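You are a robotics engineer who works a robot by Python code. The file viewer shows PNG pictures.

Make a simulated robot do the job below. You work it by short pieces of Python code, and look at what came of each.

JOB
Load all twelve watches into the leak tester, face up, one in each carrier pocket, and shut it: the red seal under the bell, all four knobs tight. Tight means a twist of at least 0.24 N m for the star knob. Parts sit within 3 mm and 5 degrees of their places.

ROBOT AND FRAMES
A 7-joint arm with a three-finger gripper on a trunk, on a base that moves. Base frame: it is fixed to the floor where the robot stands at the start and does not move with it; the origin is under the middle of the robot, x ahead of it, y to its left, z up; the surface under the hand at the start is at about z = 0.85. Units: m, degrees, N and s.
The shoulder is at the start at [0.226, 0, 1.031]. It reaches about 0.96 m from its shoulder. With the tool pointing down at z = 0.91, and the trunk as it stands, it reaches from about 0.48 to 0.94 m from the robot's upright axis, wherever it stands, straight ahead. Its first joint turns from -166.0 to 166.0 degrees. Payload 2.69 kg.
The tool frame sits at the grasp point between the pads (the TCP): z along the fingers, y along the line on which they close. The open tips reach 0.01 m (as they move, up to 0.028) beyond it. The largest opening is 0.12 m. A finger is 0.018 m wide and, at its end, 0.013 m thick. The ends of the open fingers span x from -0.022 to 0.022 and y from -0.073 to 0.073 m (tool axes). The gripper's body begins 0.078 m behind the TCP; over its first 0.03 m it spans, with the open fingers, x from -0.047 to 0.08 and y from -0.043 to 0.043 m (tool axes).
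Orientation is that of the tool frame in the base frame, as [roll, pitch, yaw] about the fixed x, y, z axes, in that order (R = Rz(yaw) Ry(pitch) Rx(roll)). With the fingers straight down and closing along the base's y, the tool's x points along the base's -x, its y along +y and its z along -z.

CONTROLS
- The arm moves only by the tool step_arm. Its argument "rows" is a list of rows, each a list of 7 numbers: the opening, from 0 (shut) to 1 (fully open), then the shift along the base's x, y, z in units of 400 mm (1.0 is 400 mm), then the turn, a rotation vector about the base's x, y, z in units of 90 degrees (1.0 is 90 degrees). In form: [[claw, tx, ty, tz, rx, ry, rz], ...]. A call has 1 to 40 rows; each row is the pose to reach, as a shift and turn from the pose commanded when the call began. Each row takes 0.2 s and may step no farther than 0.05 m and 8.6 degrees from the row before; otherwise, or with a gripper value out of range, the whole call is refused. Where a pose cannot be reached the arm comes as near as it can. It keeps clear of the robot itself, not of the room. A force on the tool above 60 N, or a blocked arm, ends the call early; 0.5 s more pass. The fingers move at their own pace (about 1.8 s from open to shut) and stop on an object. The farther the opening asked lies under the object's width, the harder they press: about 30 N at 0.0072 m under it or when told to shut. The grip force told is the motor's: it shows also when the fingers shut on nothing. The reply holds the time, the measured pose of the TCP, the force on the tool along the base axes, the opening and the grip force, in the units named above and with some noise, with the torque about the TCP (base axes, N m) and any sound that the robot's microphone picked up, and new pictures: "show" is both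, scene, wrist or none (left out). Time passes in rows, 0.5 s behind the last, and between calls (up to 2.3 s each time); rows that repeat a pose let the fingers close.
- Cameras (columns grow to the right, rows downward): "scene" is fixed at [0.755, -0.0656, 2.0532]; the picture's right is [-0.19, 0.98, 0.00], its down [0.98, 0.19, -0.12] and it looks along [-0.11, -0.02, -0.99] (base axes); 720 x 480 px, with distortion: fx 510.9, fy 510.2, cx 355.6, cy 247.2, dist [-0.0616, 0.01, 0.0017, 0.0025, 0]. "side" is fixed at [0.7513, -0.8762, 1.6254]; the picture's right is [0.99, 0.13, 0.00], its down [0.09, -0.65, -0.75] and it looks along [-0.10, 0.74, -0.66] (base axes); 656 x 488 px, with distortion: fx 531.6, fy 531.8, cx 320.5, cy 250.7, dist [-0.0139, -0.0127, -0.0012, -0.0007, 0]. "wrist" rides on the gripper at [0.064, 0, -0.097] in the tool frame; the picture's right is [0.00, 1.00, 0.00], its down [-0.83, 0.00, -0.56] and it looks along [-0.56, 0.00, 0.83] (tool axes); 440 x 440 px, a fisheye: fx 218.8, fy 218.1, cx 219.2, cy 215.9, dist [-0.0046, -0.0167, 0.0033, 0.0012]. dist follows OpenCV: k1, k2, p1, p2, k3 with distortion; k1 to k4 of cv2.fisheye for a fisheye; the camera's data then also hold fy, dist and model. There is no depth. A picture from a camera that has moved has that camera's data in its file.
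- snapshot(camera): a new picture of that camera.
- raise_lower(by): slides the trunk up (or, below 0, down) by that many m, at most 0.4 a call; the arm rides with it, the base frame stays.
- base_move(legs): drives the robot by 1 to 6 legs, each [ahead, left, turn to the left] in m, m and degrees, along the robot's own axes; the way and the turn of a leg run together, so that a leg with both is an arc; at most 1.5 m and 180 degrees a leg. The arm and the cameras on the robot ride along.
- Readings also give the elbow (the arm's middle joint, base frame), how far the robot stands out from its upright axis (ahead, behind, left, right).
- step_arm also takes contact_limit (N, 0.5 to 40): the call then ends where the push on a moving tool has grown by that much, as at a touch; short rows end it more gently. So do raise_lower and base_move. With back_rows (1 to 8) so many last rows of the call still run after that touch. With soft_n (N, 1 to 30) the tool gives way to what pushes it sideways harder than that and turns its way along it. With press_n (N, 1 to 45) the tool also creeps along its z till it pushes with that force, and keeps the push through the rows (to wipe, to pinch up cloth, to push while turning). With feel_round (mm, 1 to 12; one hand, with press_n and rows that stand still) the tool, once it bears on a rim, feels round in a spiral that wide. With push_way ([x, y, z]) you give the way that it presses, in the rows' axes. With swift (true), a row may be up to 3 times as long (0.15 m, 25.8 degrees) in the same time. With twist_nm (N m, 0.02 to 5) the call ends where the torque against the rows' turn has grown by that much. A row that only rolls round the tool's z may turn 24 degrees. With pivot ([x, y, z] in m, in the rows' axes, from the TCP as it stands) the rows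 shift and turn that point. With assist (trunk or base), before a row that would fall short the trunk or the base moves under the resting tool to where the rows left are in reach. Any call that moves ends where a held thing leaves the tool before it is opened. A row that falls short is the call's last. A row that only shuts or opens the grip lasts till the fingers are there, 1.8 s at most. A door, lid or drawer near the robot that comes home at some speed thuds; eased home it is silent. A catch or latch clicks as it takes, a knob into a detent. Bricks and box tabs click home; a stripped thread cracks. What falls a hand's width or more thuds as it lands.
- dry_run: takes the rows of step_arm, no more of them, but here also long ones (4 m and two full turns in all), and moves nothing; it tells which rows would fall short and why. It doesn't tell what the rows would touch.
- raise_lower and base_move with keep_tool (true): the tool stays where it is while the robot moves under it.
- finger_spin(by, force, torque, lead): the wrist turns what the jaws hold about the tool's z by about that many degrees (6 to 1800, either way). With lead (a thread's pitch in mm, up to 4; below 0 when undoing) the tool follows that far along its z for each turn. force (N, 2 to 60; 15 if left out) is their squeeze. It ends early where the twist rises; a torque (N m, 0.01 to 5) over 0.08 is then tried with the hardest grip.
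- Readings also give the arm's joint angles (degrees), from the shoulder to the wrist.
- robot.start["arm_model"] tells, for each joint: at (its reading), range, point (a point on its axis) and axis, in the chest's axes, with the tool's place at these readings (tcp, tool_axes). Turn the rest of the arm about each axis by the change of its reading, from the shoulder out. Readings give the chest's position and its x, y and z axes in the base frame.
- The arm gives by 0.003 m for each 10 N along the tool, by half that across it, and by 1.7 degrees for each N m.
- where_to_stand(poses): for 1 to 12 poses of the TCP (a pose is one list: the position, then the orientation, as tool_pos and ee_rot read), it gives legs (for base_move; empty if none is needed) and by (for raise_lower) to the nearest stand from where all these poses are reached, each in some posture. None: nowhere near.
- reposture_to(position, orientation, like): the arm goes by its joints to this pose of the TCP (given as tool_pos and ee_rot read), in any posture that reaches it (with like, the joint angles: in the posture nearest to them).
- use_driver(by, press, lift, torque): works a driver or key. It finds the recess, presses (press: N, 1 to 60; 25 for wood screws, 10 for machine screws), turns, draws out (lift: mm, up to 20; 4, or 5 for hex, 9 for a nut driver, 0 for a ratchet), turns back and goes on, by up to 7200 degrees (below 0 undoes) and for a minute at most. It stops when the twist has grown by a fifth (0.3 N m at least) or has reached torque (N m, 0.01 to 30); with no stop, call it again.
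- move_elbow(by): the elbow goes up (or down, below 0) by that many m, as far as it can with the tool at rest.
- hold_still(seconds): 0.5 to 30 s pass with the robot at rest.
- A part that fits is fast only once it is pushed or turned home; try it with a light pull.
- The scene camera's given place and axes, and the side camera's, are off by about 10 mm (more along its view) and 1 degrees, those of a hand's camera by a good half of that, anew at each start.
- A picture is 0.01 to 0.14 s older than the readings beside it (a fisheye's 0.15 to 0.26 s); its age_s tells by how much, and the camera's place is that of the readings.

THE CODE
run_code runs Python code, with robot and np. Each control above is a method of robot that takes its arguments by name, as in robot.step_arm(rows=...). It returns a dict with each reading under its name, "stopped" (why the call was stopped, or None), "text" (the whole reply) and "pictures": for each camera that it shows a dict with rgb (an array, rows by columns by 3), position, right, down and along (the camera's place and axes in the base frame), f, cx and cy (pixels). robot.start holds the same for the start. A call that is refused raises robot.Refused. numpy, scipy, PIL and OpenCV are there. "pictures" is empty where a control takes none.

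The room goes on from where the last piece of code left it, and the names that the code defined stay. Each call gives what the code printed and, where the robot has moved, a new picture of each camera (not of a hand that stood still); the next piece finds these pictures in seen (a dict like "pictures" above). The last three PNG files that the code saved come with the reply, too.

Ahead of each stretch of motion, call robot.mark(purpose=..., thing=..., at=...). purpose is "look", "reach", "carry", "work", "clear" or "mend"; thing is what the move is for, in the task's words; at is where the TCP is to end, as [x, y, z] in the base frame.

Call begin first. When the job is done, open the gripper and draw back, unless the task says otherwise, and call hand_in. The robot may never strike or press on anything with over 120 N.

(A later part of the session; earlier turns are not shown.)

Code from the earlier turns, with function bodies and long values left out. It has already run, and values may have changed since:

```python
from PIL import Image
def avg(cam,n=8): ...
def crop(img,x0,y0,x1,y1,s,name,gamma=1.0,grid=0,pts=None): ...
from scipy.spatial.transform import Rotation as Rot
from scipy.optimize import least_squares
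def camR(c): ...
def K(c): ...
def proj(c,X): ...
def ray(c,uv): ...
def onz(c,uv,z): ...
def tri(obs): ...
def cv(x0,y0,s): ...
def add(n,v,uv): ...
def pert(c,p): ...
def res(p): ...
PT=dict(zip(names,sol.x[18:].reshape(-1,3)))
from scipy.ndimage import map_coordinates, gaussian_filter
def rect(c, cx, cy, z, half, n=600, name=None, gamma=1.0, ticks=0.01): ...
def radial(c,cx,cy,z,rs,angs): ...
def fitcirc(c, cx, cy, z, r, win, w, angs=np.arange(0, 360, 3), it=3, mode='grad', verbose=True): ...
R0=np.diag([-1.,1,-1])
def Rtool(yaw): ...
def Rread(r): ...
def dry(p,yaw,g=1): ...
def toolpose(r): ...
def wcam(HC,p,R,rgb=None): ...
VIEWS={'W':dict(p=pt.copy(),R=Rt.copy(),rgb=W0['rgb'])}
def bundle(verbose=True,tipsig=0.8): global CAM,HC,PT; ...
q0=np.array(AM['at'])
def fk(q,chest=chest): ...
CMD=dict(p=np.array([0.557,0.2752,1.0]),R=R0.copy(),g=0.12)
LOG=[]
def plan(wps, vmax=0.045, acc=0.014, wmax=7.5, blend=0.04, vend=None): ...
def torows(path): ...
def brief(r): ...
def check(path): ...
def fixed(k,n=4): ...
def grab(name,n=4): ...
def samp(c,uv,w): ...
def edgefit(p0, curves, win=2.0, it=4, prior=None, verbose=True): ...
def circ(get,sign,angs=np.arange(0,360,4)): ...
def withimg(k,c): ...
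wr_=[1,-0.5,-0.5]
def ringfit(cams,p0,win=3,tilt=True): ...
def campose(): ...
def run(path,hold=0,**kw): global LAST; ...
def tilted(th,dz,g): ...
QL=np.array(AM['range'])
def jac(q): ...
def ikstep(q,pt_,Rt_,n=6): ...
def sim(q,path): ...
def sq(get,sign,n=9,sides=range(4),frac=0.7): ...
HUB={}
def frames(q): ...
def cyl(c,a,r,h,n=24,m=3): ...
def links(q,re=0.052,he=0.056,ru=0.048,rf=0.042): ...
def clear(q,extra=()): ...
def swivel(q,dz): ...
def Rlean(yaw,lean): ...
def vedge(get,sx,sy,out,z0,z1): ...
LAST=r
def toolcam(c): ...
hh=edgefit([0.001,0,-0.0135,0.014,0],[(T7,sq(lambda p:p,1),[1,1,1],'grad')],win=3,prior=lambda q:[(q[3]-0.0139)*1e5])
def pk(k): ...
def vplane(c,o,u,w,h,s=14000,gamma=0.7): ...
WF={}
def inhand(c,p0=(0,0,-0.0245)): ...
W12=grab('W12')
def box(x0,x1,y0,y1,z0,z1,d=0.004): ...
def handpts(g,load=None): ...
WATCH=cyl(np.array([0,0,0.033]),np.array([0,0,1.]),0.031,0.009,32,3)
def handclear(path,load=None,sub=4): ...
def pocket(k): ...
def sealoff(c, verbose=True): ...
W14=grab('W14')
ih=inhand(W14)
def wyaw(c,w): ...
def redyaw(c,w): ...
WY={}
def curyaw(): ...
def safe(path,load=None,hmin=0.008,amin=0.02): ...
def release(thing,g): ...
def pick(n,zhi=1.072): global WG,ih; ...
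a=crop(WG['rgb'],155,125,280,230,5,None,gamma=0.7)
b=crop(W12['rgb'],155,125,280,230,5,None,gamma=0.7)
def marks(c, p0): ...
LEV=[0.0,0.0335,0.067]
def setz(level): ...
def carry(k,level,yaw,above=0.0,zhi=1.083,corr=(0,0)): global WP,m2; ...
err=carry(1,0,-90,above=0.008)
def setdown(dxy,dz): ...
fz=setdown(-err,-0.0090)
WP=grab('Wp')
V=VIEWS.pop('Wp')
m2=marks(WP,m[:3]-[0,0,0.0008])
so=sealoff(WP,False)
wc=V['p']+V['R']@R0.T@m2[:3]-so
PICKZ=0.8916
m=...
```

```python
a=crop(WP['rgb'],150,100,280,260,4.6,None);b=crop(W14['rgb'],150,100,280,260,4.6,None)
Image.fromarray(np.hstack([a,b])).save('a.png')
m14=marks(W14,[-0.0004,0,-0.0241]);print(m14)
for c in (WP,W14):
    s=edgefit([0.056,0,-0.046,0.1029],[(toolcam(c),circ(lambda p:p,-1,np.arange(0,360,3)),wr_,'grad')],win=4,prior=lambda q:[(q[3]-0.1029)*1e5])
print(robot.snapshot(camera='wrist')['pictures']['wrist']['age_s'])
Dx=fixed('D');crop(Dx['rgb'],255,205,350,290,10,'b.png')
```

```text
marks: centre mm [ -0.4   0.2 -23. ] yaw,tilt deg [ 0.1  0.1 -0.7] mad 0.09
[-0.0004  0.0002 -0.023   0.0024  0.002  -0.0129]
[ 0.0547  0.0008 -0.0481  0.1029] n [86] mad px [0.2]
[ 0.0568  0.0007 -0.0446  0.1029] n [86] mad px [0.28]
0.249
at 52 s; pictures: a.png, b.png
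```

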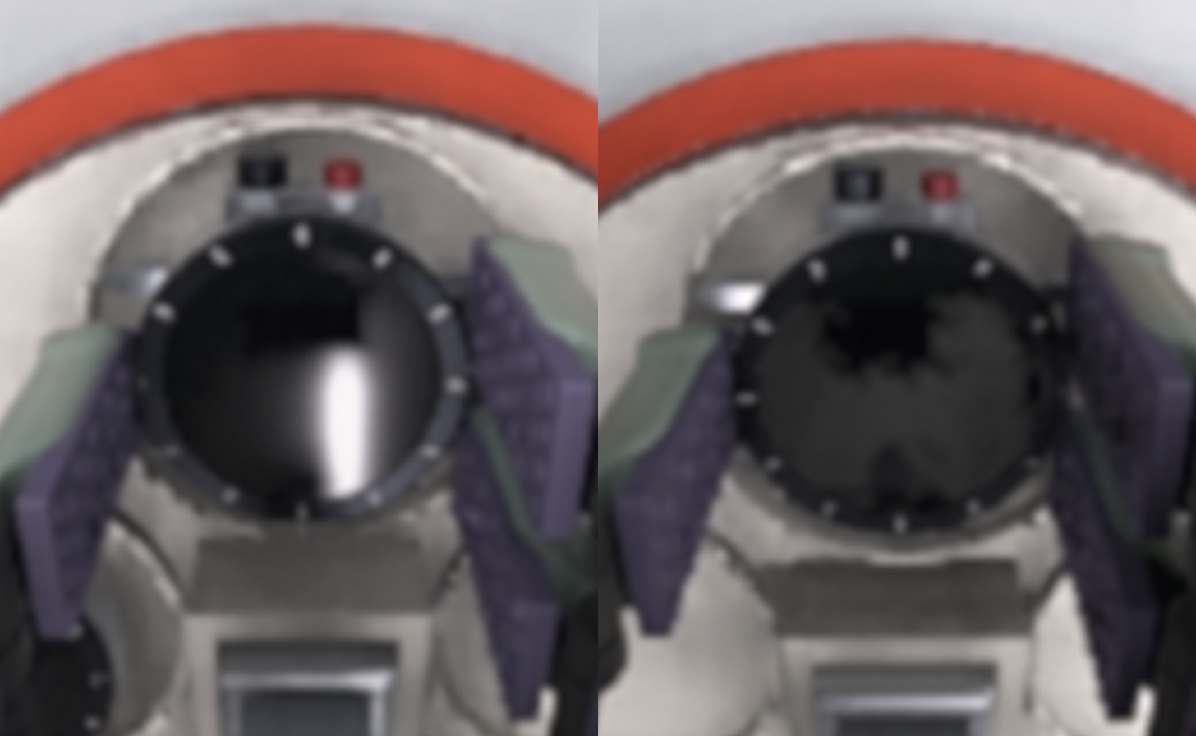

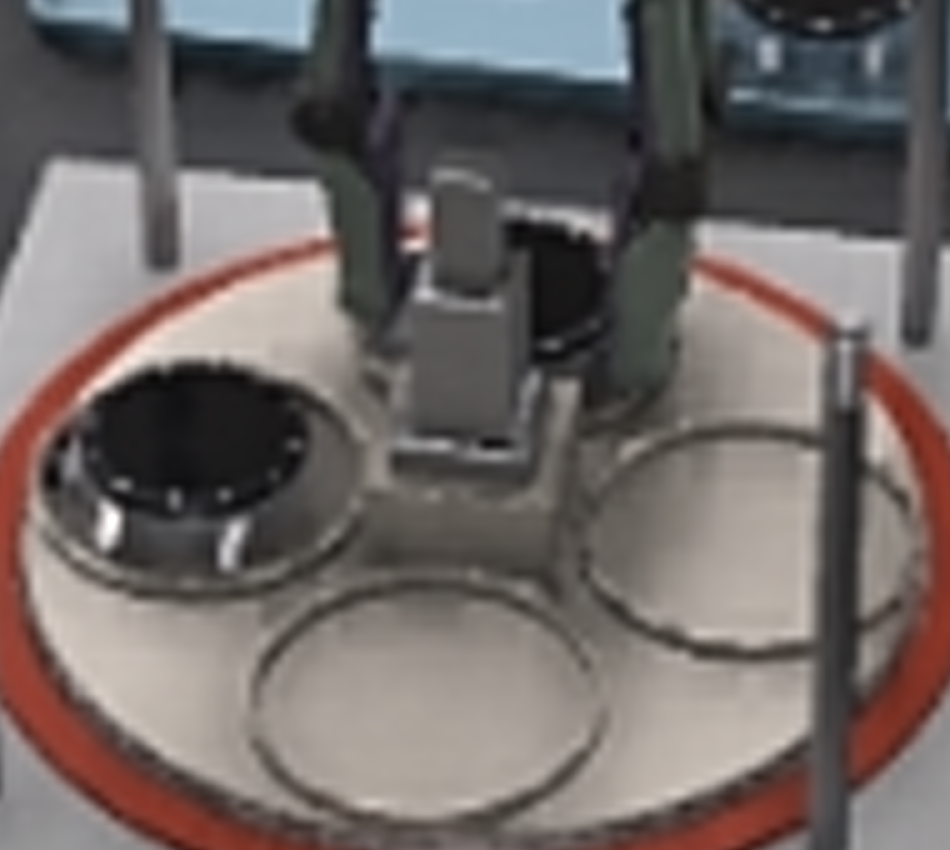

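```python
def seated(k,level):
    global WP,m2
    WP=grab('Wp');V=VIEWS.pop('Wp');m2=marks(WP,m[:3]-[0,0,0.0008]);so=sealoff(WP,False)
    wc=V['p']+V['R']@R0.T@m2[:3]-so;print('watch-pocket mm',np.round((wc[:2]-pocket(k))*1000,1),'top z %.4f (seat %.4f)'%(wc[2],0.9132+LEV[level]),'true tool - cmd mm',np.round((V['p']-so-CMD['p'])*1000,1))
    return np.linalg.norm(wc[:2]-pocket(k))<0.002 and np.abs(np.degrees(m2[4:])).max()<2.5 and wc[2]<0.9150+LEV[level]
release('watch',0.054)
ok=seated(1,0)
crop(WP['rgb'],130,100,300,250,6,'b.png')
```

```text
t=52.9 pos [0.6131, -0.018, 0.9367] rot [180.0, -0.1, 89.9] F [0.8, -0.4, 0.4] T [0.02, -0.02, 0.01] gap 0.0539 gf 0.1 elbow [0.3876, -0.302, 1.1486] q [67.4, 108.0, -76.3, 121.8, 112.5, -91.6, 146.9] chest [0.1252, 0.0013, 1.0302]  
   | mean force: [-0.1, -0.15, 0.32]
   | joints allow a turn about the tool's z of: [30.0, -320.0]
   pose [ 0.6113 -0.0185  0.9394] minus cmd mm [-1.4 -1.7  2.8] deg [ 0.03  0.06 -0.1 ] rows 1
Wp pose [ 0.6113 -0.0185  0.9394] minus read mm [-1.81 -0.55  2.66] minus cmd mm [-1.42 -1.67  2.82] rot-cmd [ 0.03  0.06 -0.1 ]
marks: centre mm [ -1.6  -0.  -24.3] yaw,tilt deg [-0.3  0.2  0. ] mad 0.05
watch-pocket mm [-1.   0.6] top z 0.9130 (seat 0.9132) true tool - cmd mm [-0.1  1.2  0.7]
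at 53 s; pictures: scene, wrist, side, b.png
```

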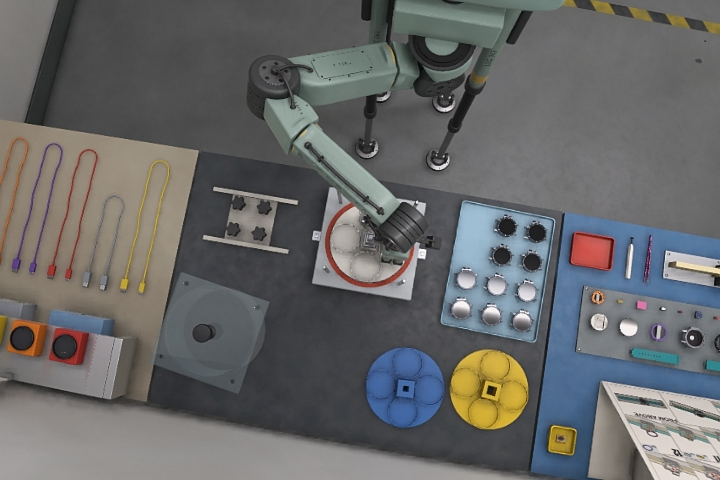

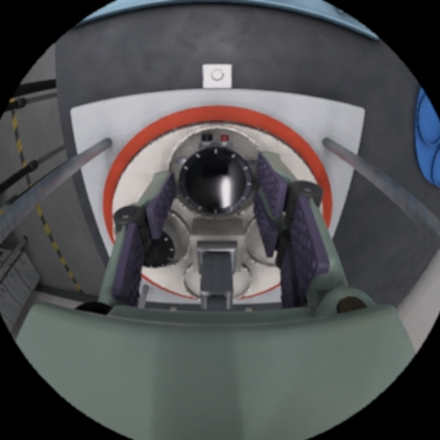

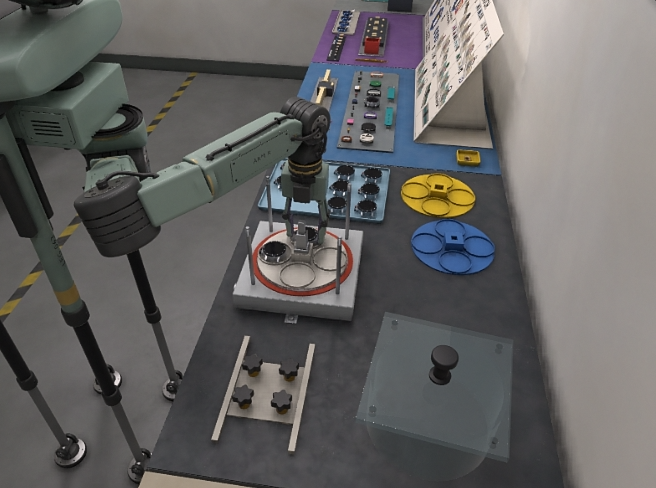

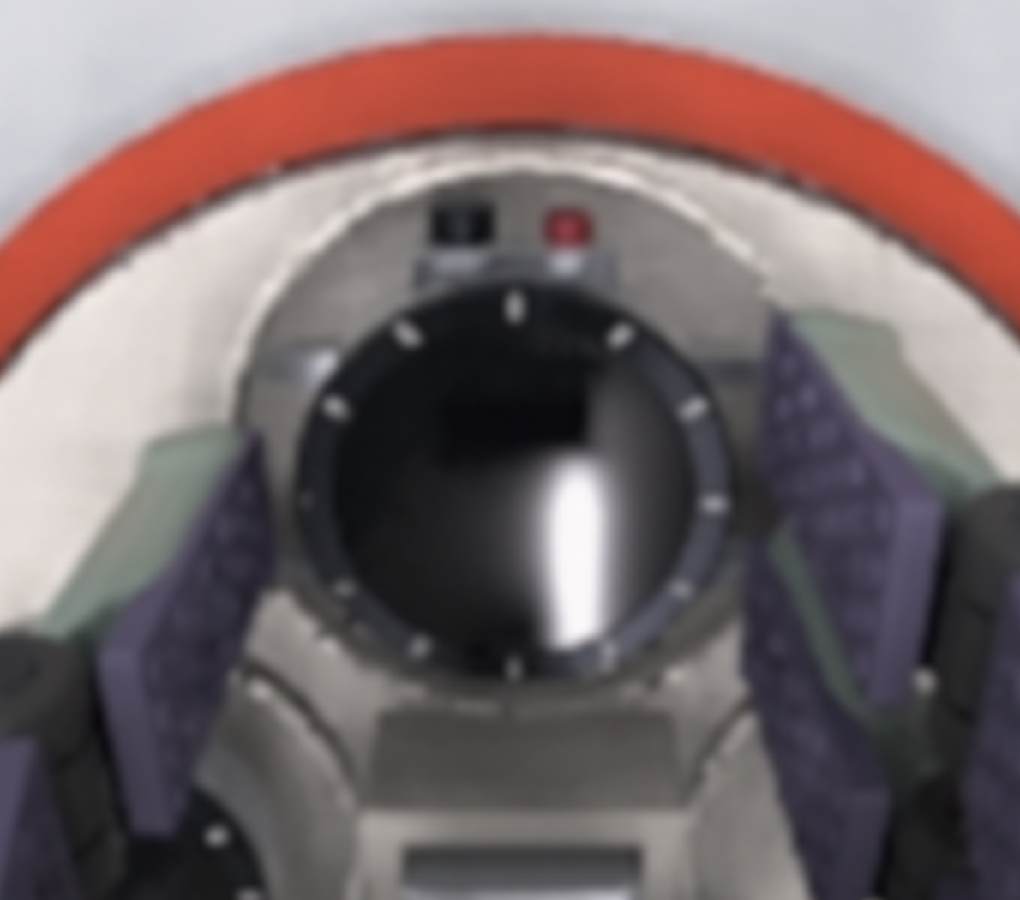

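```python
def okgrip():
    return abs(m[0])<0.003 and -0.0253<m[2]<-0.021 and np.abs(np.degrees(m[4:])).max()<2.5 and 0.045<LAST['finger_gap']<0.048
CORR=np.array([-0.0001,-0.0006])
def cycle(n,k,level,yaw,zhi=1.072):
    global m
    if not pick(n,zhi): print('no pick');return False
    m=marks(WG,ih)
    if not okgrip(): print('grip?');return False
    e=carry(k,level,yaw,above=0.0,corr=CORR)
    if e is False: print('no carry');return False
    if np.linalg.norm(e)>0.0018 or LAST['force'][2]>9 or np.abs(np.degrees(m2[4:])).max()>2: print('check seat');return False
    release('watch',0.054);return seated(k,level)
print(cycle('w20',3,0,-90))
```

```text
arm 0.013 hand [0.0284 0.022 ] q [ 34.  96. -80. 110.  99. -98.  71.] 21 every row is in reach
no pick
False
at 53 s; pictures: scene, wrist, side
```

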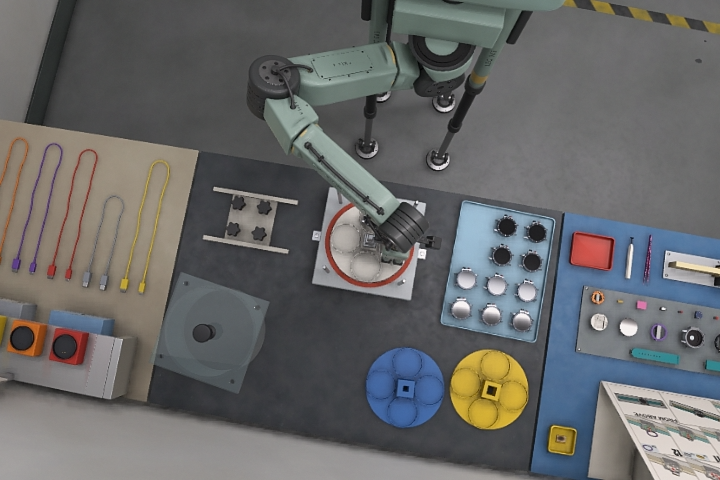

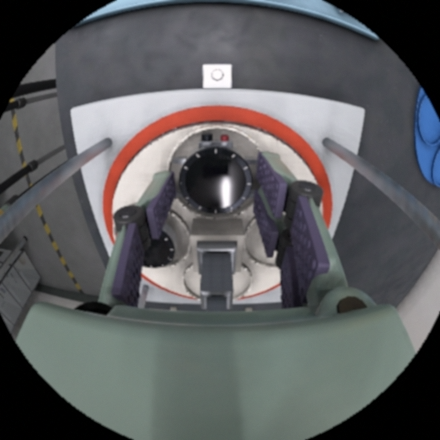

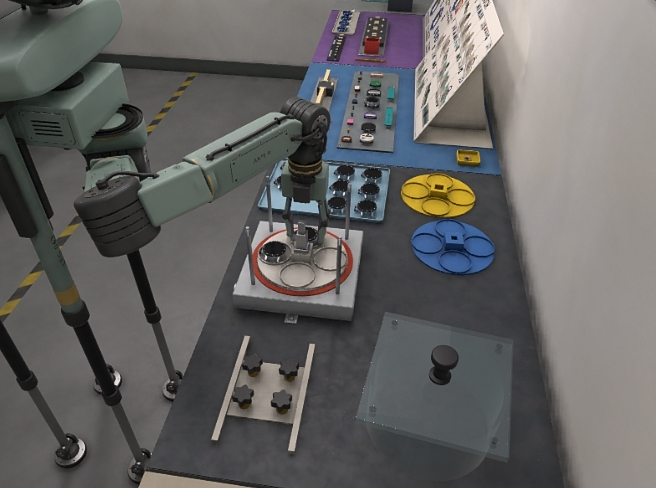

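```python
def swv(q):
    P=fk(q)[2];s,e,w=P[1],P[3],P[5];a=(w-s)/np.linalg.norm(w-s);u=np.array([0,0,1.])-a*a[2];u/=np.linalg.norm(u);v=np.cross(a,u)
    d=e-s;return np.degrees(np.arctan2(d@u,d@v))
print('start',swv(q0))
for L in LOG:
    q=np.array(L['joint angles']);print(L['tool_pos'],L['ee_rot'][2],q,'swivel %.1f'%swv(q),'clear %.3f'%clear(q))
```

```text
start 12.411727253308605
[0.616, -0.4574, 0.9437] -170.1 [  86.8  101.1  -81.4   73.    98.2 -101.4  -22. ] swivel -0.2 clear 0.252
[0.6204, -0.455, 0.8802] -170.1 [ 87.6  96.1 -84.8  76.6  94.7 -96.6 -20.4] swivel -0.3 clear 0.219
[0.6286, -0.1645, 0.9247] -170.1 [ 81.1 104.2 -79.1 113.2 107.4 -94.3  24.2] swivel 6.2 clear 0.104
[0.6277, -0.1661, 0.9236] -170.1 [ 81.2 103.8 -79.4 113.4 106.9 -94.1  24.1] swivel 6.1 clear 0.101
[0.6283, -0.1651, 0.923] -170.2 [ 80.9 104.7 -79.6 114.6 105.6 -94.1  25.5] swivel 7.1 clear 0.098
[0.6282, -0.1674, 0.9532] -170.1 [ 81.1 105.3 -76.1 111.7 109.3 -96.8  23.7] swivel 5.4 clear 0.124
[0.9106, -0.1339, 0.9344] -174.1 [  27.1  101.8  -90.2   31.8   96.2 -100.    -0.7] swivel 3.5 clear 0.022
[0.9168, -0.1326, 0.8874] -174.0 [  26.5  104.5 -113.7   33.8  117.6  -89.6   -1.8] swivel 26.7 clear 0.032
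[0.612, -0.0723, 0.9702] -179.9 [ 74.9 110.5 -73.3 118.1 115.9 -94.3  47.1] swivel 10.2 clear 0.131
[0.6104, -0.0714, 0.9333] -179.9 [ 74.7 108.1 -77.5 121.  111.9 -91.   48.4] swivel 10.3 clear 0.099
[0.6118, -0.0721, 0.9319] -179.9 [ 74.5 108.1 -77.6 120.8 111.9 -91.   48.3] swivel 10.3 clear 0.099
[0.5144, 0.1712, 0.9132] 177.2 [ 38.8 104.9 -75.1 132.1 111.1 -90.7  98.3] swivel 8.2 clear 0.053
[0.516, 0.1697, 0.8911] 173.9 [ 39.1 103.7 -78.3 133.5 107.9 -88.7 101.7] swivel 8.4 clear 0.044
[0.5173, 0.171, 0.9106] 173.9 [ 39.  104.7 -75.6 132.3 110.5 -90.4 101.3] swivel 8.2 clear 0.052
[0.5587, -0.0716, 0.9461] 179.9 [ 79.5 102.1 -69.  129.2 112.9 -98.   53.6] swivel 2.4 clear 0.103
[0.5568, -0.0726, 0.9351] 179.9 [ 79.9 101.2 -70.1 130.1 111.7 -97.4  53.9] swivel 2.2 clear 0.094
[0.5567, -0.0726, 0.9351] 179.9 [ 79.9 101.2 -70.1 130.2 111.7 -97.4  53.8] swivel 2.2 clear 0.094
[0.5869, 0.1665, 0.8926] 177.4 [ 38.6 104.9 -82.6 122.5 106.4 -88.1  87.1] swivel 9.8 clear 0.046
[0.6149, -0.0183, 0.9452] 89.9 [ 67.2 108.5 -75.6 120.9 113.3 -92.2 146.5] swivel 9.9 clear 0.106
[0.6133, -0.0181, 0.9366] 89.9 [ 67.4 108.  -76.4 121.8 112.4 -91.5 146.9] swivel 9.9 clear 0.100
[0.6131, -0.018, 0.9367] 89.9 [ 67.4 108.  -76.3 121.8 112.5 -91.6 146.9] swivel 9.8 clear 0.100
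at 53 s; pictures: none, as the robot has not moved
```

```python
def iksw(q,p,R,sw,n=4):
    q=q.copy()
    for k in range(n):
        a,Ra,J=jac(q);s0=swv(q);g=np.array([(swv(q+0.01*np.eye(7)[i])-s0)/0.01 for i in range(7)])
        e=np.r_[p-a,Rot.from_matrix(R@Ra.T).as_rotvec(),np.radians(sw-s0)*0.1];Jf=np.vstack([J,g*0.1])
        d=np.degrees(np.linalg.solve(Jf.T@Jf+1e-6*np.eye(7),Jf.T@e));q=q+d*min(1,25/np.abs(d).max())
    return q
qq=np.array(LOG[-4]['joint angles'])
for n in ['w20','w30','w01','w11','w21','w31','w02','w12','w22','w32','hubY','hubB']:
    p=np.r_[PT[n][:2],0.888];print(n,[(sw,round(float(clear(iksw(qq,p,R0,sw,12))),3)) for sw in (0,4,8,12)])
def safe(path,load=None,hmin=0.008,amin=0.015,sw=4):
    q=np.array(LAST['joint angles']);a=9
    for p,R,g in path: q=iksw(q,p,R,sw,2);a=min(a,clear(q))
    h=handclear(path,load);print('arm %.3f hand'%a,h,'q',np.round(q),end=' ')
    return check(path) and a>amin and h.min()>hmin
```

```text
w20 [(0, 0.016), (4, 0.02), (8, 0.033), (12, 0.048)]
w30 [(0, 0.005), (4, 0.016), (8, 0.029), (12, 0.043)]
w01 [(0, 0.009), (4, 0.015), (8, 0.032), (12, 0.051)]
w11 [(0, 0.006), (4, 0.012), (8, 0.029), (12, 0.048)]
w21 [(0, 0.01), (4, 0.018), (8, 0.03), (12, 0.047)]
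w31 [(0, 0.013), (4, 0.024), (8, 0.039), (12, 0.052)]
w02 [(0, 0.024), (4, 0.031), (8, 0.043), (12, 0.058)]
w12 [(0, 0.029), (4, 0.035), (8, 0.045), (12, 0.057)]
w22 [(0, 0.025), (4, 0.03), (8, 0.039), (12, 0.05)]
w32 [(0, 0.016), (4, 0.019), (8, 0.027), (12, 0.036)]
hubY [(0, 0.046), (4, 0.047), (8, 0.049), (12, 0.051)]
hubB [(0, 0.026), (4, 0.028), (8, 0.03), (12, 0.033)]
at 53 s; pictures: none, as the robot has not moved
```

```python
safe.__defaults__=(None,0.008,0.009,4)
print(cycle('w20',3,0,-90))
print([round(swv(np.array(L['joint angles'])),1) for L in LOG[-3:]])
```

```text
arm 0.021 hand [0.0284 0.022 ] q [ 35. 100. -83. 110. 102. -93.  70.] 21 every row is in reach
t=58.4 pos [0.6586, 0.1641, 0.8905] rot [179.8, -0.2, -174.2] F [0.0, 0.2, -0.9] T [0.0, 0.01, -0.02] gap 0.0465 gf 17.6 elbow [0.5366, -0.1746, 1.0912] q [34.9, 99.0, -81.7, 109.5, 101.5, -94.7, 69.9] chest [0.126, 0.0009, 1.0282]  
   | mean force: [0.01, -0.01, 0.45]
   | joints allow a turn about the tool's z of: [110.0, -240.0]
   pose [0.6581 0.1639 0.8928] minus cmd mm [ 0.8 -1.8  1.2] deg [ 0.07  0.24 -0.21] rows 24
Wgw20 pose [0.6581 0.1639 0.8928] minus read mm [-0.53 -0.23  2.35] minus cmd mm [ 0.79 -1.84  1.25] rot-cmd [ 0.07  0.24 -0.21]
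[-0.0006 -0.     -0.0243  0.0233] n [51] mad px [0.19]
marks: centre mm [ -0.4   0.  -23.3] yaw,tilt deg [ 0.   1.4 -0.2] mad 0.12
arm 0.023 hand [0.029  0.0124] q [ 80. 103. -75. 118. 108. -96. 131.] 22 every row is in reach
t=63.1 pos [0.6129, -0.1274, 0.9373] rot [179.8, 0.1, 90.2] F [0.7, 0.5, 2.0] T [0.0, 0.0, 0.0] gap 0.0461 gf 16.6 elbow [0.3199, -0.3339, 1.1261] q [80.0, 104.2, -75.8, 118.2, 109.0, -95.2, 130.7] chest [0.1267, 0.0001, 1.0301]  
   | joints allow a turn about the tool's z of: [40.0, -300.0]
   pose [ 0.6138 -0.1273  0.9388] minus cmd mm [0.4 0.5 2.1] deg [-0.04 -0.12  0.2 ] rows 23
Wp pose [ 0.6138 -0.1273  0.9388] minus read mm [0.93 0.14 1.55] minus cmd mm [0.36 0.45 2.12] rot-cmd [-0.04 -0.12  0.2 ]
marks: centre mm [ -0.3   0.2 -23.8] yaw,tilt deg [-3.2  0.5  0. ] mad 0.08
seal off mm [ 0.2 -1.  -1.2] watch-pocket mm [0.2 0.7] top z 0.9162
t=63.7 pos [0.6115, -0.1264, 0.9352] rot [179.8, 0.0, 90.2] F [-0.9, 0.1, 0.4] T [0.02, 0.01, 0.02] gap 0.0541 gf 0.1 elbow [0.3199, -0.3353, 1.1273] q [80.0, 104.1, -75.9, 118.3, 109.0, -95.2, 130.7] chest [0.1269, 0.0001, 1.03]  
   | mean force: [-0.24, -0.05, 1.17]
   | joints allow a turn about the tool's z of: [40.0, -300.0]
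   pose [ 0.6125 -0.1282  0.9373] minus cmd mm [-1.  -0.5  0.6] deg [-0.08 -0.17  0.15] rows 1
Wp pose [ 0.6125 -0.1282  0.9373] minus read mm [ 0.95 -1.83  2.09] minus cmd mm [-1.02 -0.51  0.56] rot-cmd [-0.08 -0.17  0.15]
marks: centre mm [ -0.1   0.3 -22.8] yaw,tilt deg [-3.  -0.1 -0.9] mad 0.04
watch-pocket mm [0.1 1.6] top z 0.9141 (seat 0.9132) true tool - cmd mm [-0.1  2.6  0.2]
True
[np.float64(2.7), np.float64(5.4), np.float64(5.3)]
at 64 s; pictures: scene, wrist, side, b.png
```

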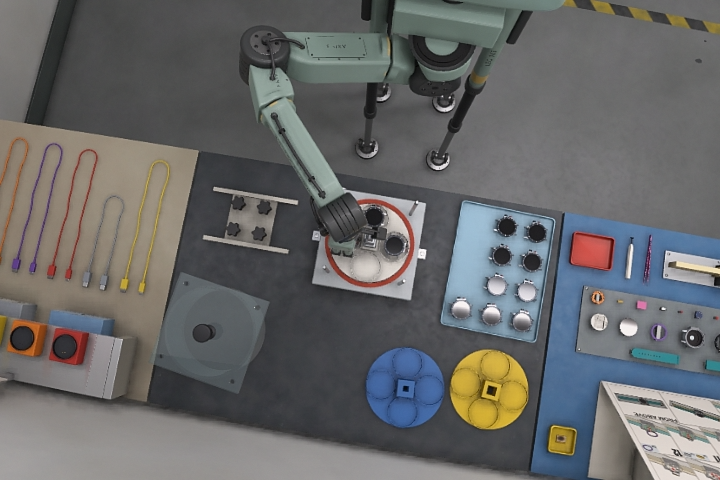

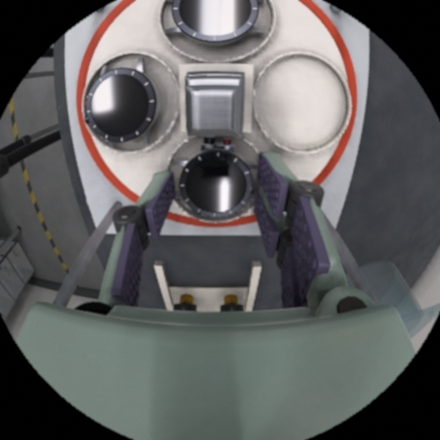

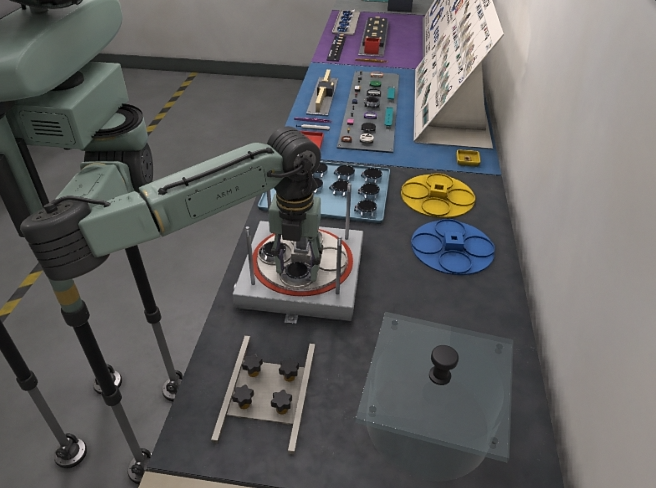

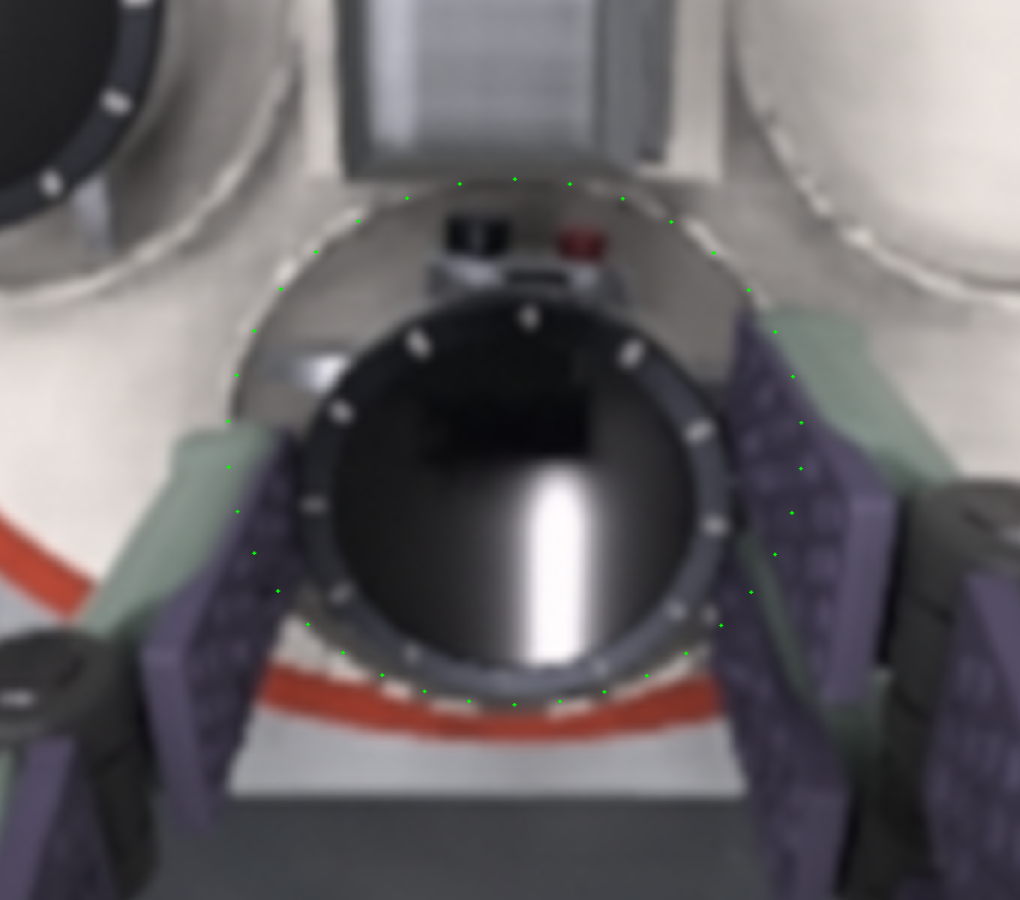

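```python
PATHS=[]
_run=run
def run(path,hold=0,**kw):
    q=np.array(LAST['joint angles']);st_=(CMD['p'].copy(),CMD['R'].copy());r=_run(path,hold,**kw)
    PATHS.append((q,st_,list(path),np.array(r['joint angles']),r['stopped']));print('   swivel %.1f clear %.3f'%(swv(np.array(r['joint angles'])),clear(np.array(r['joint angles']))));return r
def safe(path,load=None,hmin=0.008,amin=0.009):
    q=np.array(LAST['joint angles']);a=9;sw=min(swv(q),12)-5
    b=min(clear(k) for k in sim(q,path))
    for p,R,g in path: q=iksw(q,p,R,sw,2);a=min(a,clear(q))
    h=handclear(path,load);print('arm %.3f / %.3f hand'%(a,b),h,end=' ')
    return check(path) and min(a,b)>amin and h.min()>hmin
robot.mark(purpose='reach',thing='watch',at=[*WF['w30v'][:2],PICKZ])
r=robot.move_elbow(by=0.045);LAST=r;brief(r);print(swv(np.array(r['joint angles'])))
print(cycle('w30',0,0,0))
```

```text
t=64.4 pos [0.6115, -0.1265, 0.9355] rot [179.8, 0.1, 90.2] F [0.2, 0.0, -0.4] T [0.0, -0.06, 0.05] gap 0.0541 gf 0.0 elbow [0.3117, -0.3267, 1.162] q [81.4, 110.7, -79.6, 118.3, 112.9, -88.9, 128.3] chest [0.1265, 0.0006, 1.031]  
13.261138994375784
arm 0.026 / 0.025 hand [0.0171 0.0251] 21 every row is in reach
t=69.8 pos [0.7284, 0.1614, 0.8911] rot [-179.9, -0.2, -175.2] F [-0.4, 0.2, 2.0] T [0.0, -0.01, 0.02] gap 0.0461 gf 17.0 elbow [0.5503, -0.1492, 1.089] q [30.3, 98.6, -83.7, 95.1, 99.2, -95.6, 60.9] chest [0.1266, 0.0004, 1.0281]  
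   | mean force: [0.05, 0.01, 1.1]
   | joints allow a turn about the tool's z of: [120.0, -230.0]
   pose [0.7293 0.1628 0.8934] minus cmd mm [ 1.1 -0.7  1.8] deg [-0.12  0.08 -0.  ] rows 24
   swivel 2.2 clear 0.013
Wgw30 pose [0.7293 0.1628 0.8934] minus read mm [0.87 1.39 2.3 ] minus cmd mm [ 1.1 -0.7  1.8] rot-cmd [-0.12  0.08 -0.  ]
[-0.0009  0.     -0.0243  0.0233] n [50] mad px [0.15]
marks: centre mm [ -0.4  -0.  -24.2] yaw,tilt deg [-0.2  1.   0. ] mad 0.1
arm 0.005 / 0.013 hand [0.0146 0.0116] 17 every row is in reach
no carry
False
at 70 s; pictures: scene, wrist, side
```

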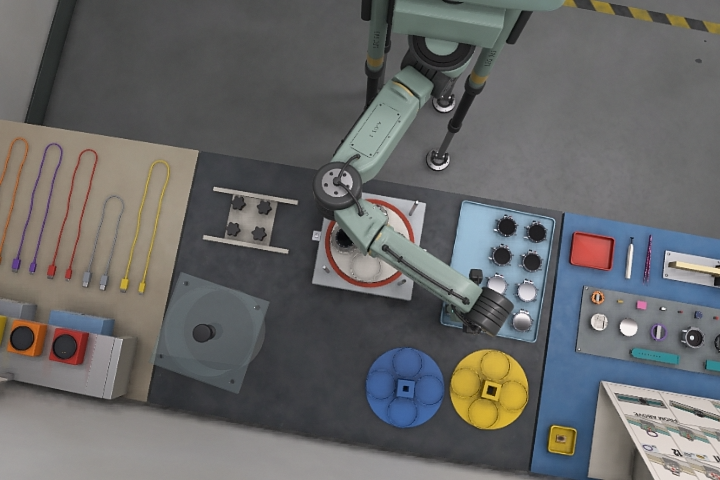

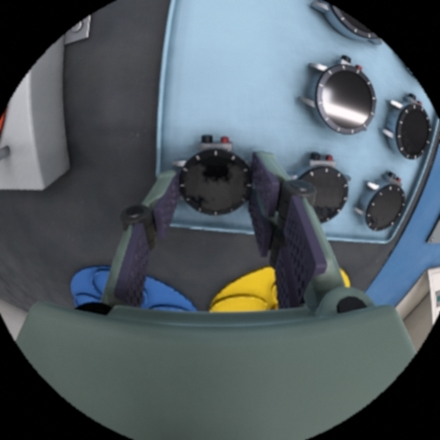

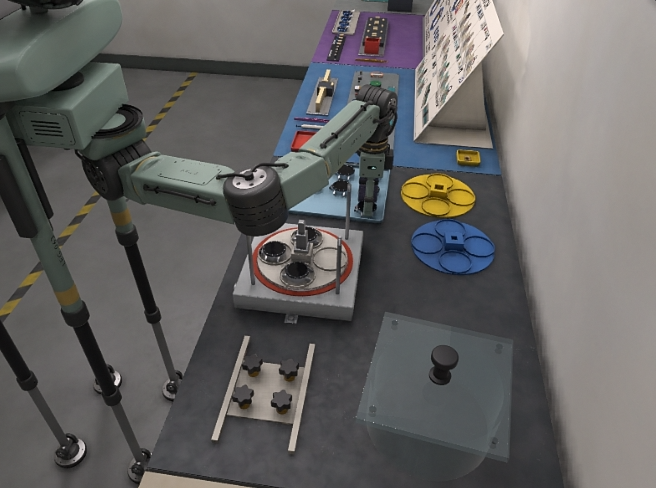

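```python
def sim2(q,path,cap=124,w7=1.0,pull=0.0):
    out=[];W=np.ones(7);W[6]=w7;lim=QL.copy();lim[1,1]=cap
    for p_,R_,g in path:
        for k in range(3):
            p,R,J=jac(q);e=np.r_[p_-p,Rot.from_matrix(R_@R.T).as_rotvec()]
            dq=np.degrees(W*(J.T@np.linalg.solve((J*W)@J.T+1e-6*np.eye(6),e)));n=np.linalg.svd(J)[2][-1]
            if k==0 and pull: dq+=pull*n*(n@(q0-q)*np.ones(1))[0]
            if q[1]+dq[1]>cap and abs(n[1])>0.05: dq+=n*(cap-q[1]-dq[1])/n[1]
            if q[5]+dq[5]<-114 and abs(n[5])>0.05: dq+=n*(-114-q[5]-dq[5])/n[5]
            q=q+dq
        out.append(q)
    return np.array(out)
def yawof(L): return (L['ee_rot'][2]+360)%360-180
cases=[];sv=dict(CMD)
for i in range(len(LOG)-1):
    a,b=LOG[i],LOG[i+1];pa,pb=np.array(a['tool_pos']),np.array(b['tool_pos'])
    if abs(pa[1]-pb[1])>0.15 and i>=9:
        qa=np.array(a['joint angles']) if i<len(LOG)-2 else PATHS[0][0];ya,yb=yawof(a),yawof(b);CMD.update(p=pa,R=Rtool(ya));d=pb[:2]-pa[:2];e=pa[:2]+d*(0.09-pa[1])/d[1];f=lambda u:ya+(yb-ya)*u
        if pb[1]>pa[1]: path=plan([(np.r_[pa[:2],1.072],ya,None,0.03),(np.r_[e,1.072],f(.55)),(np.r_[pb[:2],0.99],f(.9)),(pb+[0,0,0.035],yb),(pb,yb)])
        else: path=plan([(pa+[0,0,0.03],ya,None,0.02),(np.r_[pa[:2]+0.1*d,1.02],f(0.3),None,0.05),(np.r_[e,1.083],f(0.55),None,0.03),(np.r_[pb[:2],1.083],yb,None,0.03),(pb,yb)])
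        cases.append((qa,path,swv(np.array(b['joint angles']))))
CMD.update(sv);print('real',np.round([c[2] for c in cases],1))
for cap in (114,116,118,121):
    for w7 in (1,2):
        print(cap,w7,np.round([swv(sim2(c[0],c[1],cap,w7)[-1]) for c in cases],1))
```

```text
real [8.2 2.4 9.8 9.9 2.7 5.4 2.2]
114 1 [15.  -8.7 12.7  5.5 -3.4  1.1  1.1]
114 2 [14.  -8.4 11.6  3.9  3.4 -1.1  3.9]
116 1 [17.5 -8.7 15.5  8.5 -1.2  4.4  3.2]
116 2 [16.7 -8.4 14.4  7.   5.7 -1.1  6.4]
118 1 [20.  -8.7 18.2 11.4 -1.1  5.6  5.3]
118 2 [19.3 -8.4 17.1 10.   6.6 -1.1  8.8]
121 1 [23.7 -8.7 22.2 15.8 -1.1  5.6  6.7]
121 2 [23.3 -8.4 20.2 11.2  6.6 -1.1 12.4]
at 70 s; pictures: none, as the robot has not moved
```

```python
def safe(path,load=None,hmin=0.008,amin=0.009):
    q=np.array(LAST['joint angles']);Q=sim2(q,path,115,1);b=min(clear(k) for k in Q);a=clear(iksw(Q[-1],path[-1][0],path[-1][1],2,6))
    h=handclear(path,load);print('arm %.3f / %.3f (swivel %.1f) hand'%(b,a,swv(Q[-1])),h,end=' ')
    return check(path) and min(a,b)>amin and h.min()>hmin
def pick(n,zhi=1.072):
    global WG,ih
    w=WF[n+'v'];y=WY[n];p=CMD['p'].copy();y0=curyaw();gp=np.array([w[0],w[1]-0.0005,PICKZ])
    d=gp[:2]-p[:2];e=p[:2]+d*max(0.085-p[1],0.6*d[1])/d[1]
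    path=plan([(np.r_[p[:2],zhi],y0,0.054,0.03),(np.r_[e,zhi],y0+(y-y0)*0.85,None,0.04),(np.r_[gp[:2],1.0],y,None,0.035),(gp+[0,0,0.035],y,None,0.02),(gp,y)],acc=0.012,vend=0.008,wmax=8.0)
    if not safe(path): return False
    robot.mark(purpose='reach',thing='watch',at=list(gp))
    run(path+[path[-1],(gp,Rtool(y),0.041)],hold=1)
    WG=grab('Wg'+n);VIEWS.pop('Wg'+n);ih=inhand(WG);return True
def place(k,level,yaw):
    e=carry(k,level,yaw,above=0.0,corr=CORR)
    if e is False: print('no carry');return False
    if np.linalg.norm(e)>0.0018 or LAST['force'][2]>9 or np.abs(np.degrees(m2[4:])).max()>2: print('check seat');return False
    release('watch',0.054);return seated(k,level)
CORR=np.array([-0.0001,-0.0008])
print(place(0,0,0))
```

```text
arm 0.013 / 0.088 (swivel -6.0) hand [0.0146 0.0116] 17 every row is in reach
t=73.6 pos [0.6692, -0.0729, 0.9369] rot [-179.9, -0.1, -179.8] F [0.0, 0.0, -0.9] T [-0.02, 0.02, -0.04] gap 0.0461 gf 16.8 elbow [0.4002, -0.3071, 1.1132] q [66.0, 102.3, -77.0, 109.8, 106.1, -97.9, 46.1] chest [0.1267, 0.0004, 1.0283]  
   | joints allow a turn about the tool's z of: [130.0, -220.0]
   pose [ 0.6694 -0.0717  0.9381] minus cmd mm [-0.5 -0.2  0.5] deg [-0.11  0.08  0.15] rows 18
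   swivel 2.9 clear 0.090
Wp pose [ 0.6694 -0.0717  0.9381] minus read mm [0.16 1.19 1.21] minus cmd mm [-0.52 -0.22  0.51] rot-cmd [-0.11  0.08  0.15]
marks: centre mm [ -0.4   0.  -24.2] yaw,tilt deg [-0.1  0.7  0.1] mad 0.09
seal off mm [ 0.3 -0.4 -0.5] watch-pocket mm [-1.  -0.7] top z 0.9144
t=74.2 pos [0.6694, -0.0728, 0.9368] rot [-179.9, -0.2, -179.8] F [-0.3, -0.3, -1.2] T [0.0, 0.01, -0.01] gap 0.0544 gf 0.0 elbow [0.4002, -0.3071, 1.1132] q [66.0, 102.3, -77.0, 109.8, 106.1, -97.9, 46.1] chest [0.1267, 0.0004, 1.0283]  
   | mean force: [0.0, 0.03, -0.09]
   | joints allow a turn about the tool's z of: [130.0, -220.0]
   pose [ 0.6694 -0.0716  0.9381] minus cmd mm [-0.5 -0.1  0.5] deg [-0.12  0.12  0.16] rows 1
   swivel 2.9 clear 0.090
Wp pose [ 0.6694 -0.0716  0.9381] minus read mm [0.01 1.19 1.27] minus cmd mm [-0.47 -0.12  0.47] rot-cmd [-0.12  0.12  0.16]
marks: centre mm [ -0.5   0.1 -24. ] yaw,tilt deg [-0.2  1.1 -0.1] mad 0.07
watch-pocket mm [-1.  -0.8] top z 0.9137 (seat 0.9132) true tool - cmd mm [-0.7 -0.1  0.2]
True
at 74 s; pictures: scene, wrist, side, b.png
```

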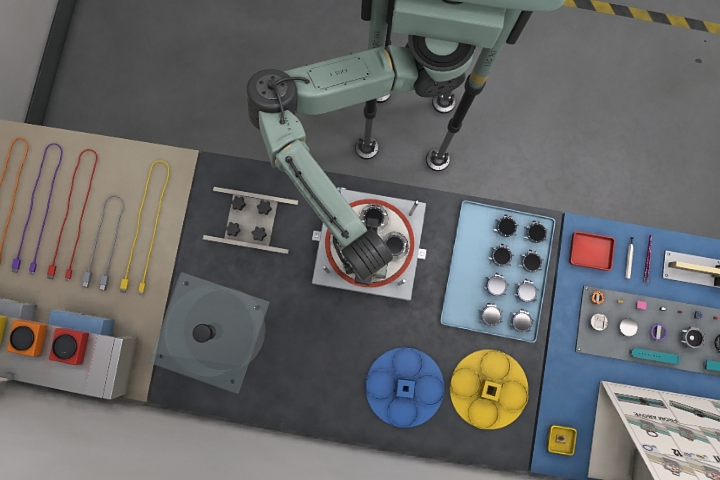

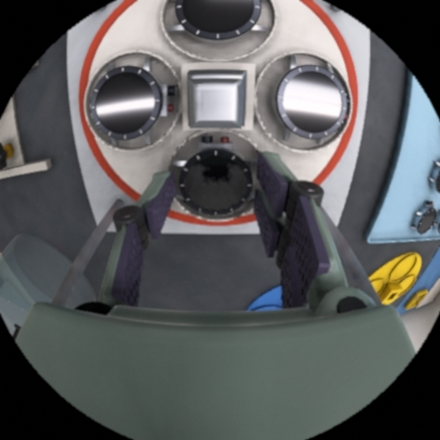

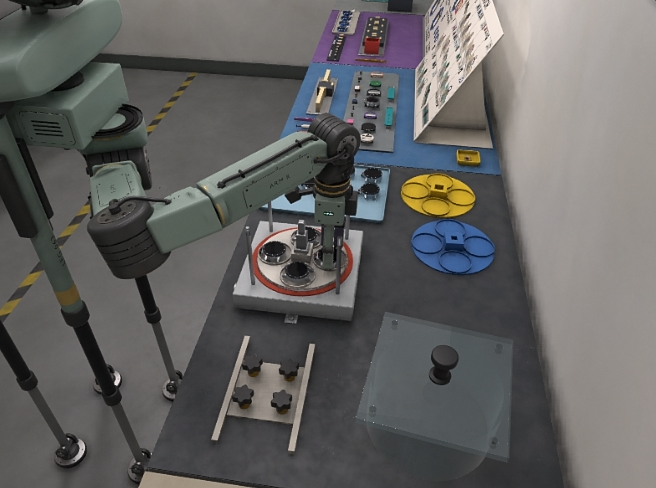

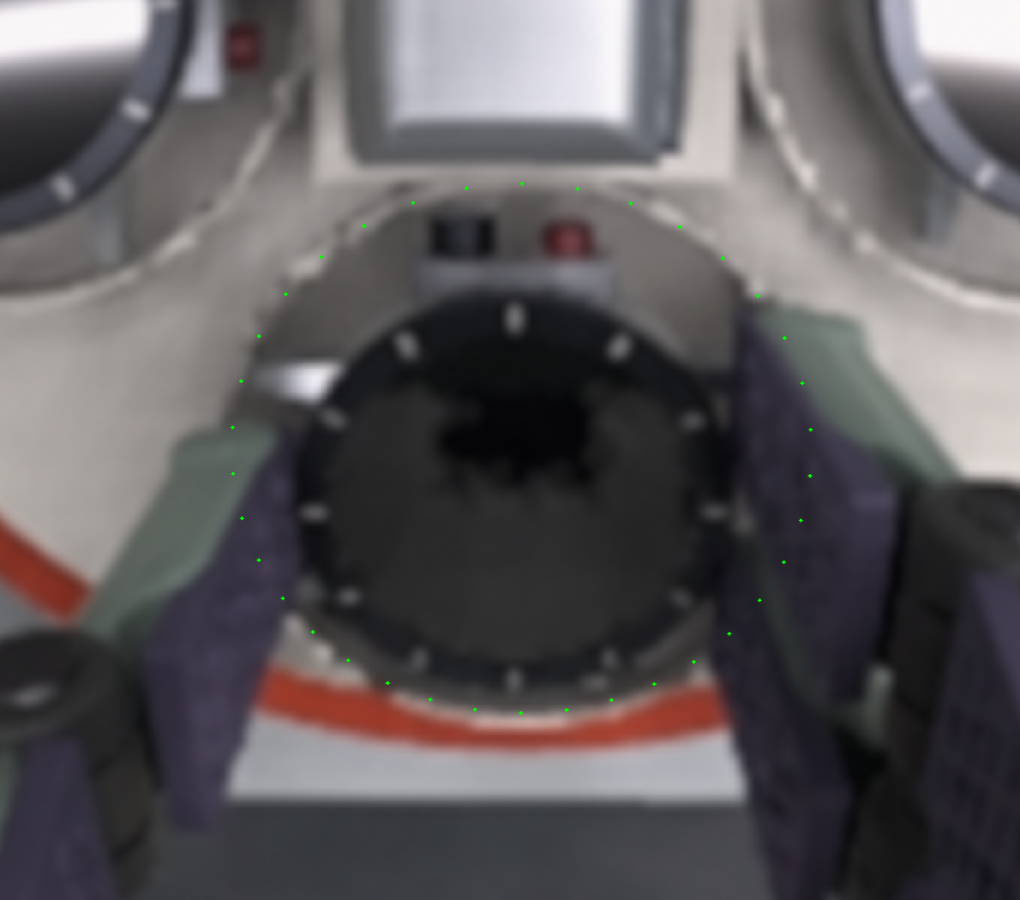

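```python
def gethub(name,thing,y,via):
    global WG,hh
    H=HUB[name];p=CMD['p'].copy();y0=curyaw();gp=np.array([H[0]-0.0003,H[1]-0.0010,0.8868]);u=(gp[:2]-[0.226,0]);u/=np.linalg.norm(u)
    path=plan([(np.r_[p[:2],1.072],y0,0.056,0.025),(np.r_[via,1.072],y,None,0.05),(np.r_[gp[:2]-0.022*u,0.955],y,None,0.03),(gp+[0,0,0.028],y,None,0.012),(gp,y)],acc=0.012,vend=0.008)
    if not safe(path): return False
    robot.mark(purpose='reach',thing=thing,at=list(gp))
    run(path+[path[-1],(gp,Rtool(y),0.031)],hold=1)
    WG=grab('Wg');VIEWS.pop('Wg');return True
if gethub('hubY','yellow carrier',-5.8,(0.775,0.135)):
    crop(WG['rgb'],150,130,290,260,7,'b.png',grid=10)
    T=toolcam(WG)
    hh=edgefit([0.0015,0,-0.0125,0.0103,0],[(T,sq(lambda p:p,1),[1,1,0],'grad')],win=4,prior=lambda q:[(q[3]-0.0103)*1e5]);print(np.degrees(hh[4]))
    dd=edgefit([hh[0],hh[1],-0.037,0.091],[(T,circ(lambda p:p,-1,np.arange(80,280,4)),[1,1,0],'grad')],win=4,prior=lambda q:[(q[3]-0.091)*1e5])
```

```text
arm 0.034 / 0.086 (swivel -173.1) hand [0.0166 0.0241] 19 would fall short: row 17 (row 17: the arm is stretched; short by 0.019 m and 0.0 degrees; another posture of the arm reaches the last pose; with assist the robot looks for a place from which the rows are in reach)
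at 74 s; pictures: scene, wrist, side
```

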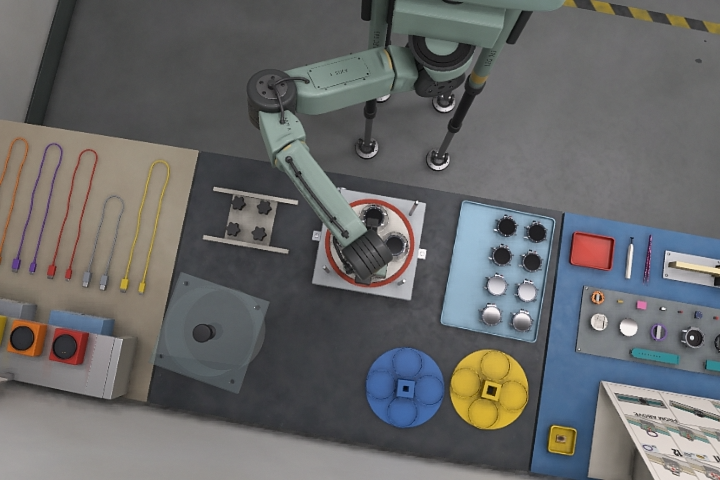

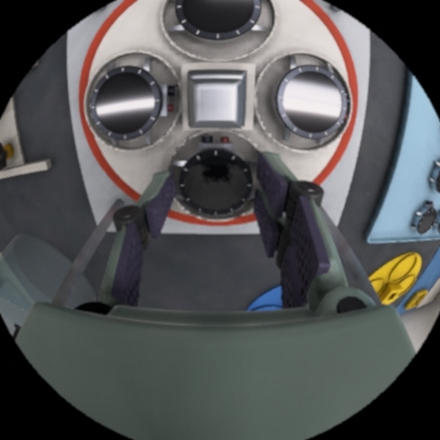

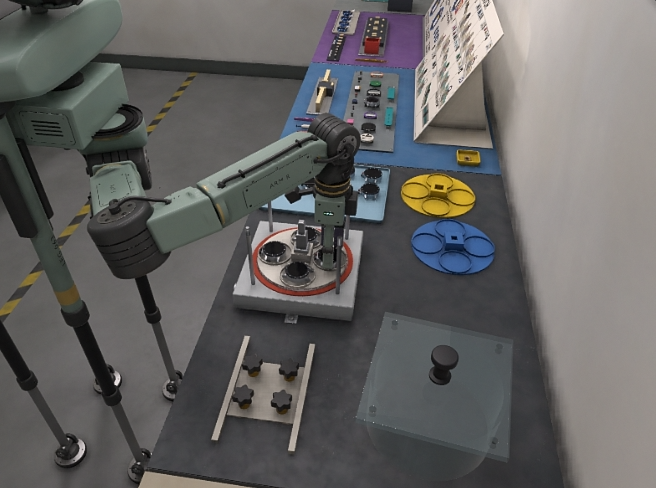

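```python
def levelcam(c,lean): return wcam(HC,np.zeros(3),Rlean(0,lean),c['rgb'])
def gethub(name,thing,y,via,lean):
    global WG,hh
    H=HUB[name];p=CMD['p'].copy();y0=curyaw();R=Rlean(y,lean)
    gp=np.array([H[0]-0.0003,H[1]-0.0010,0.8675])-0.021*R[:,2];u=(gp[:2]-[0.226,0]);u/=np.linalg.norm(u)
    path=plan([(np.r_[p[:2],1.072],y0,0.056,0.025),(np.r_[via,1.072],Rlean(y,lean*0.7),None,0.05),(np.r_[gp[:2]-0.012*u,0.955],R,None,0.03),(gp+[0,0,0.028],R,None,0.012),(gp,R)],acc=0.012,vend=0.008)
    if not safe(path): return False
    robot.mark(purpose='reach',thing=thing,at=list(gp))
    run(path+[path[-1],(gp,R,0.031)],hold=1)
    WG=grab('Wg');VIEWS.pop('Wg');return True
if gethub('hubY','yellow carrier',-5.8,(0.775,0.135),8):
    crop(WG['rgb'],150,130,290,260,7,'b.png',grid=10)
    T=levelcam(WG,8)
    hh=edgefit([0.004,0,-0.014,0.0103,0],[(T,sq(lambda p:p,1),[1,1,0],'grad')],win=4,prior=lambda q:[(q[3]-0.0103)*1e5]);print(np.degrees(hh[4]))
    dd=edgefit([hh[0],hh[1],-0.038,0.091],[(T,circ(lambda p:p,-1,np.arange(80,280,4)),[1,1,0],'grad')],win=4,prior=lambda q:[(q[3]-0.091)*1e5])
```

```text
arm 0.014 / 0.007 (swivel 7.8) hand [0.0166 0.0241] 19 every row is in reach
at 74 s; pictures: scene, wrist, side
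```

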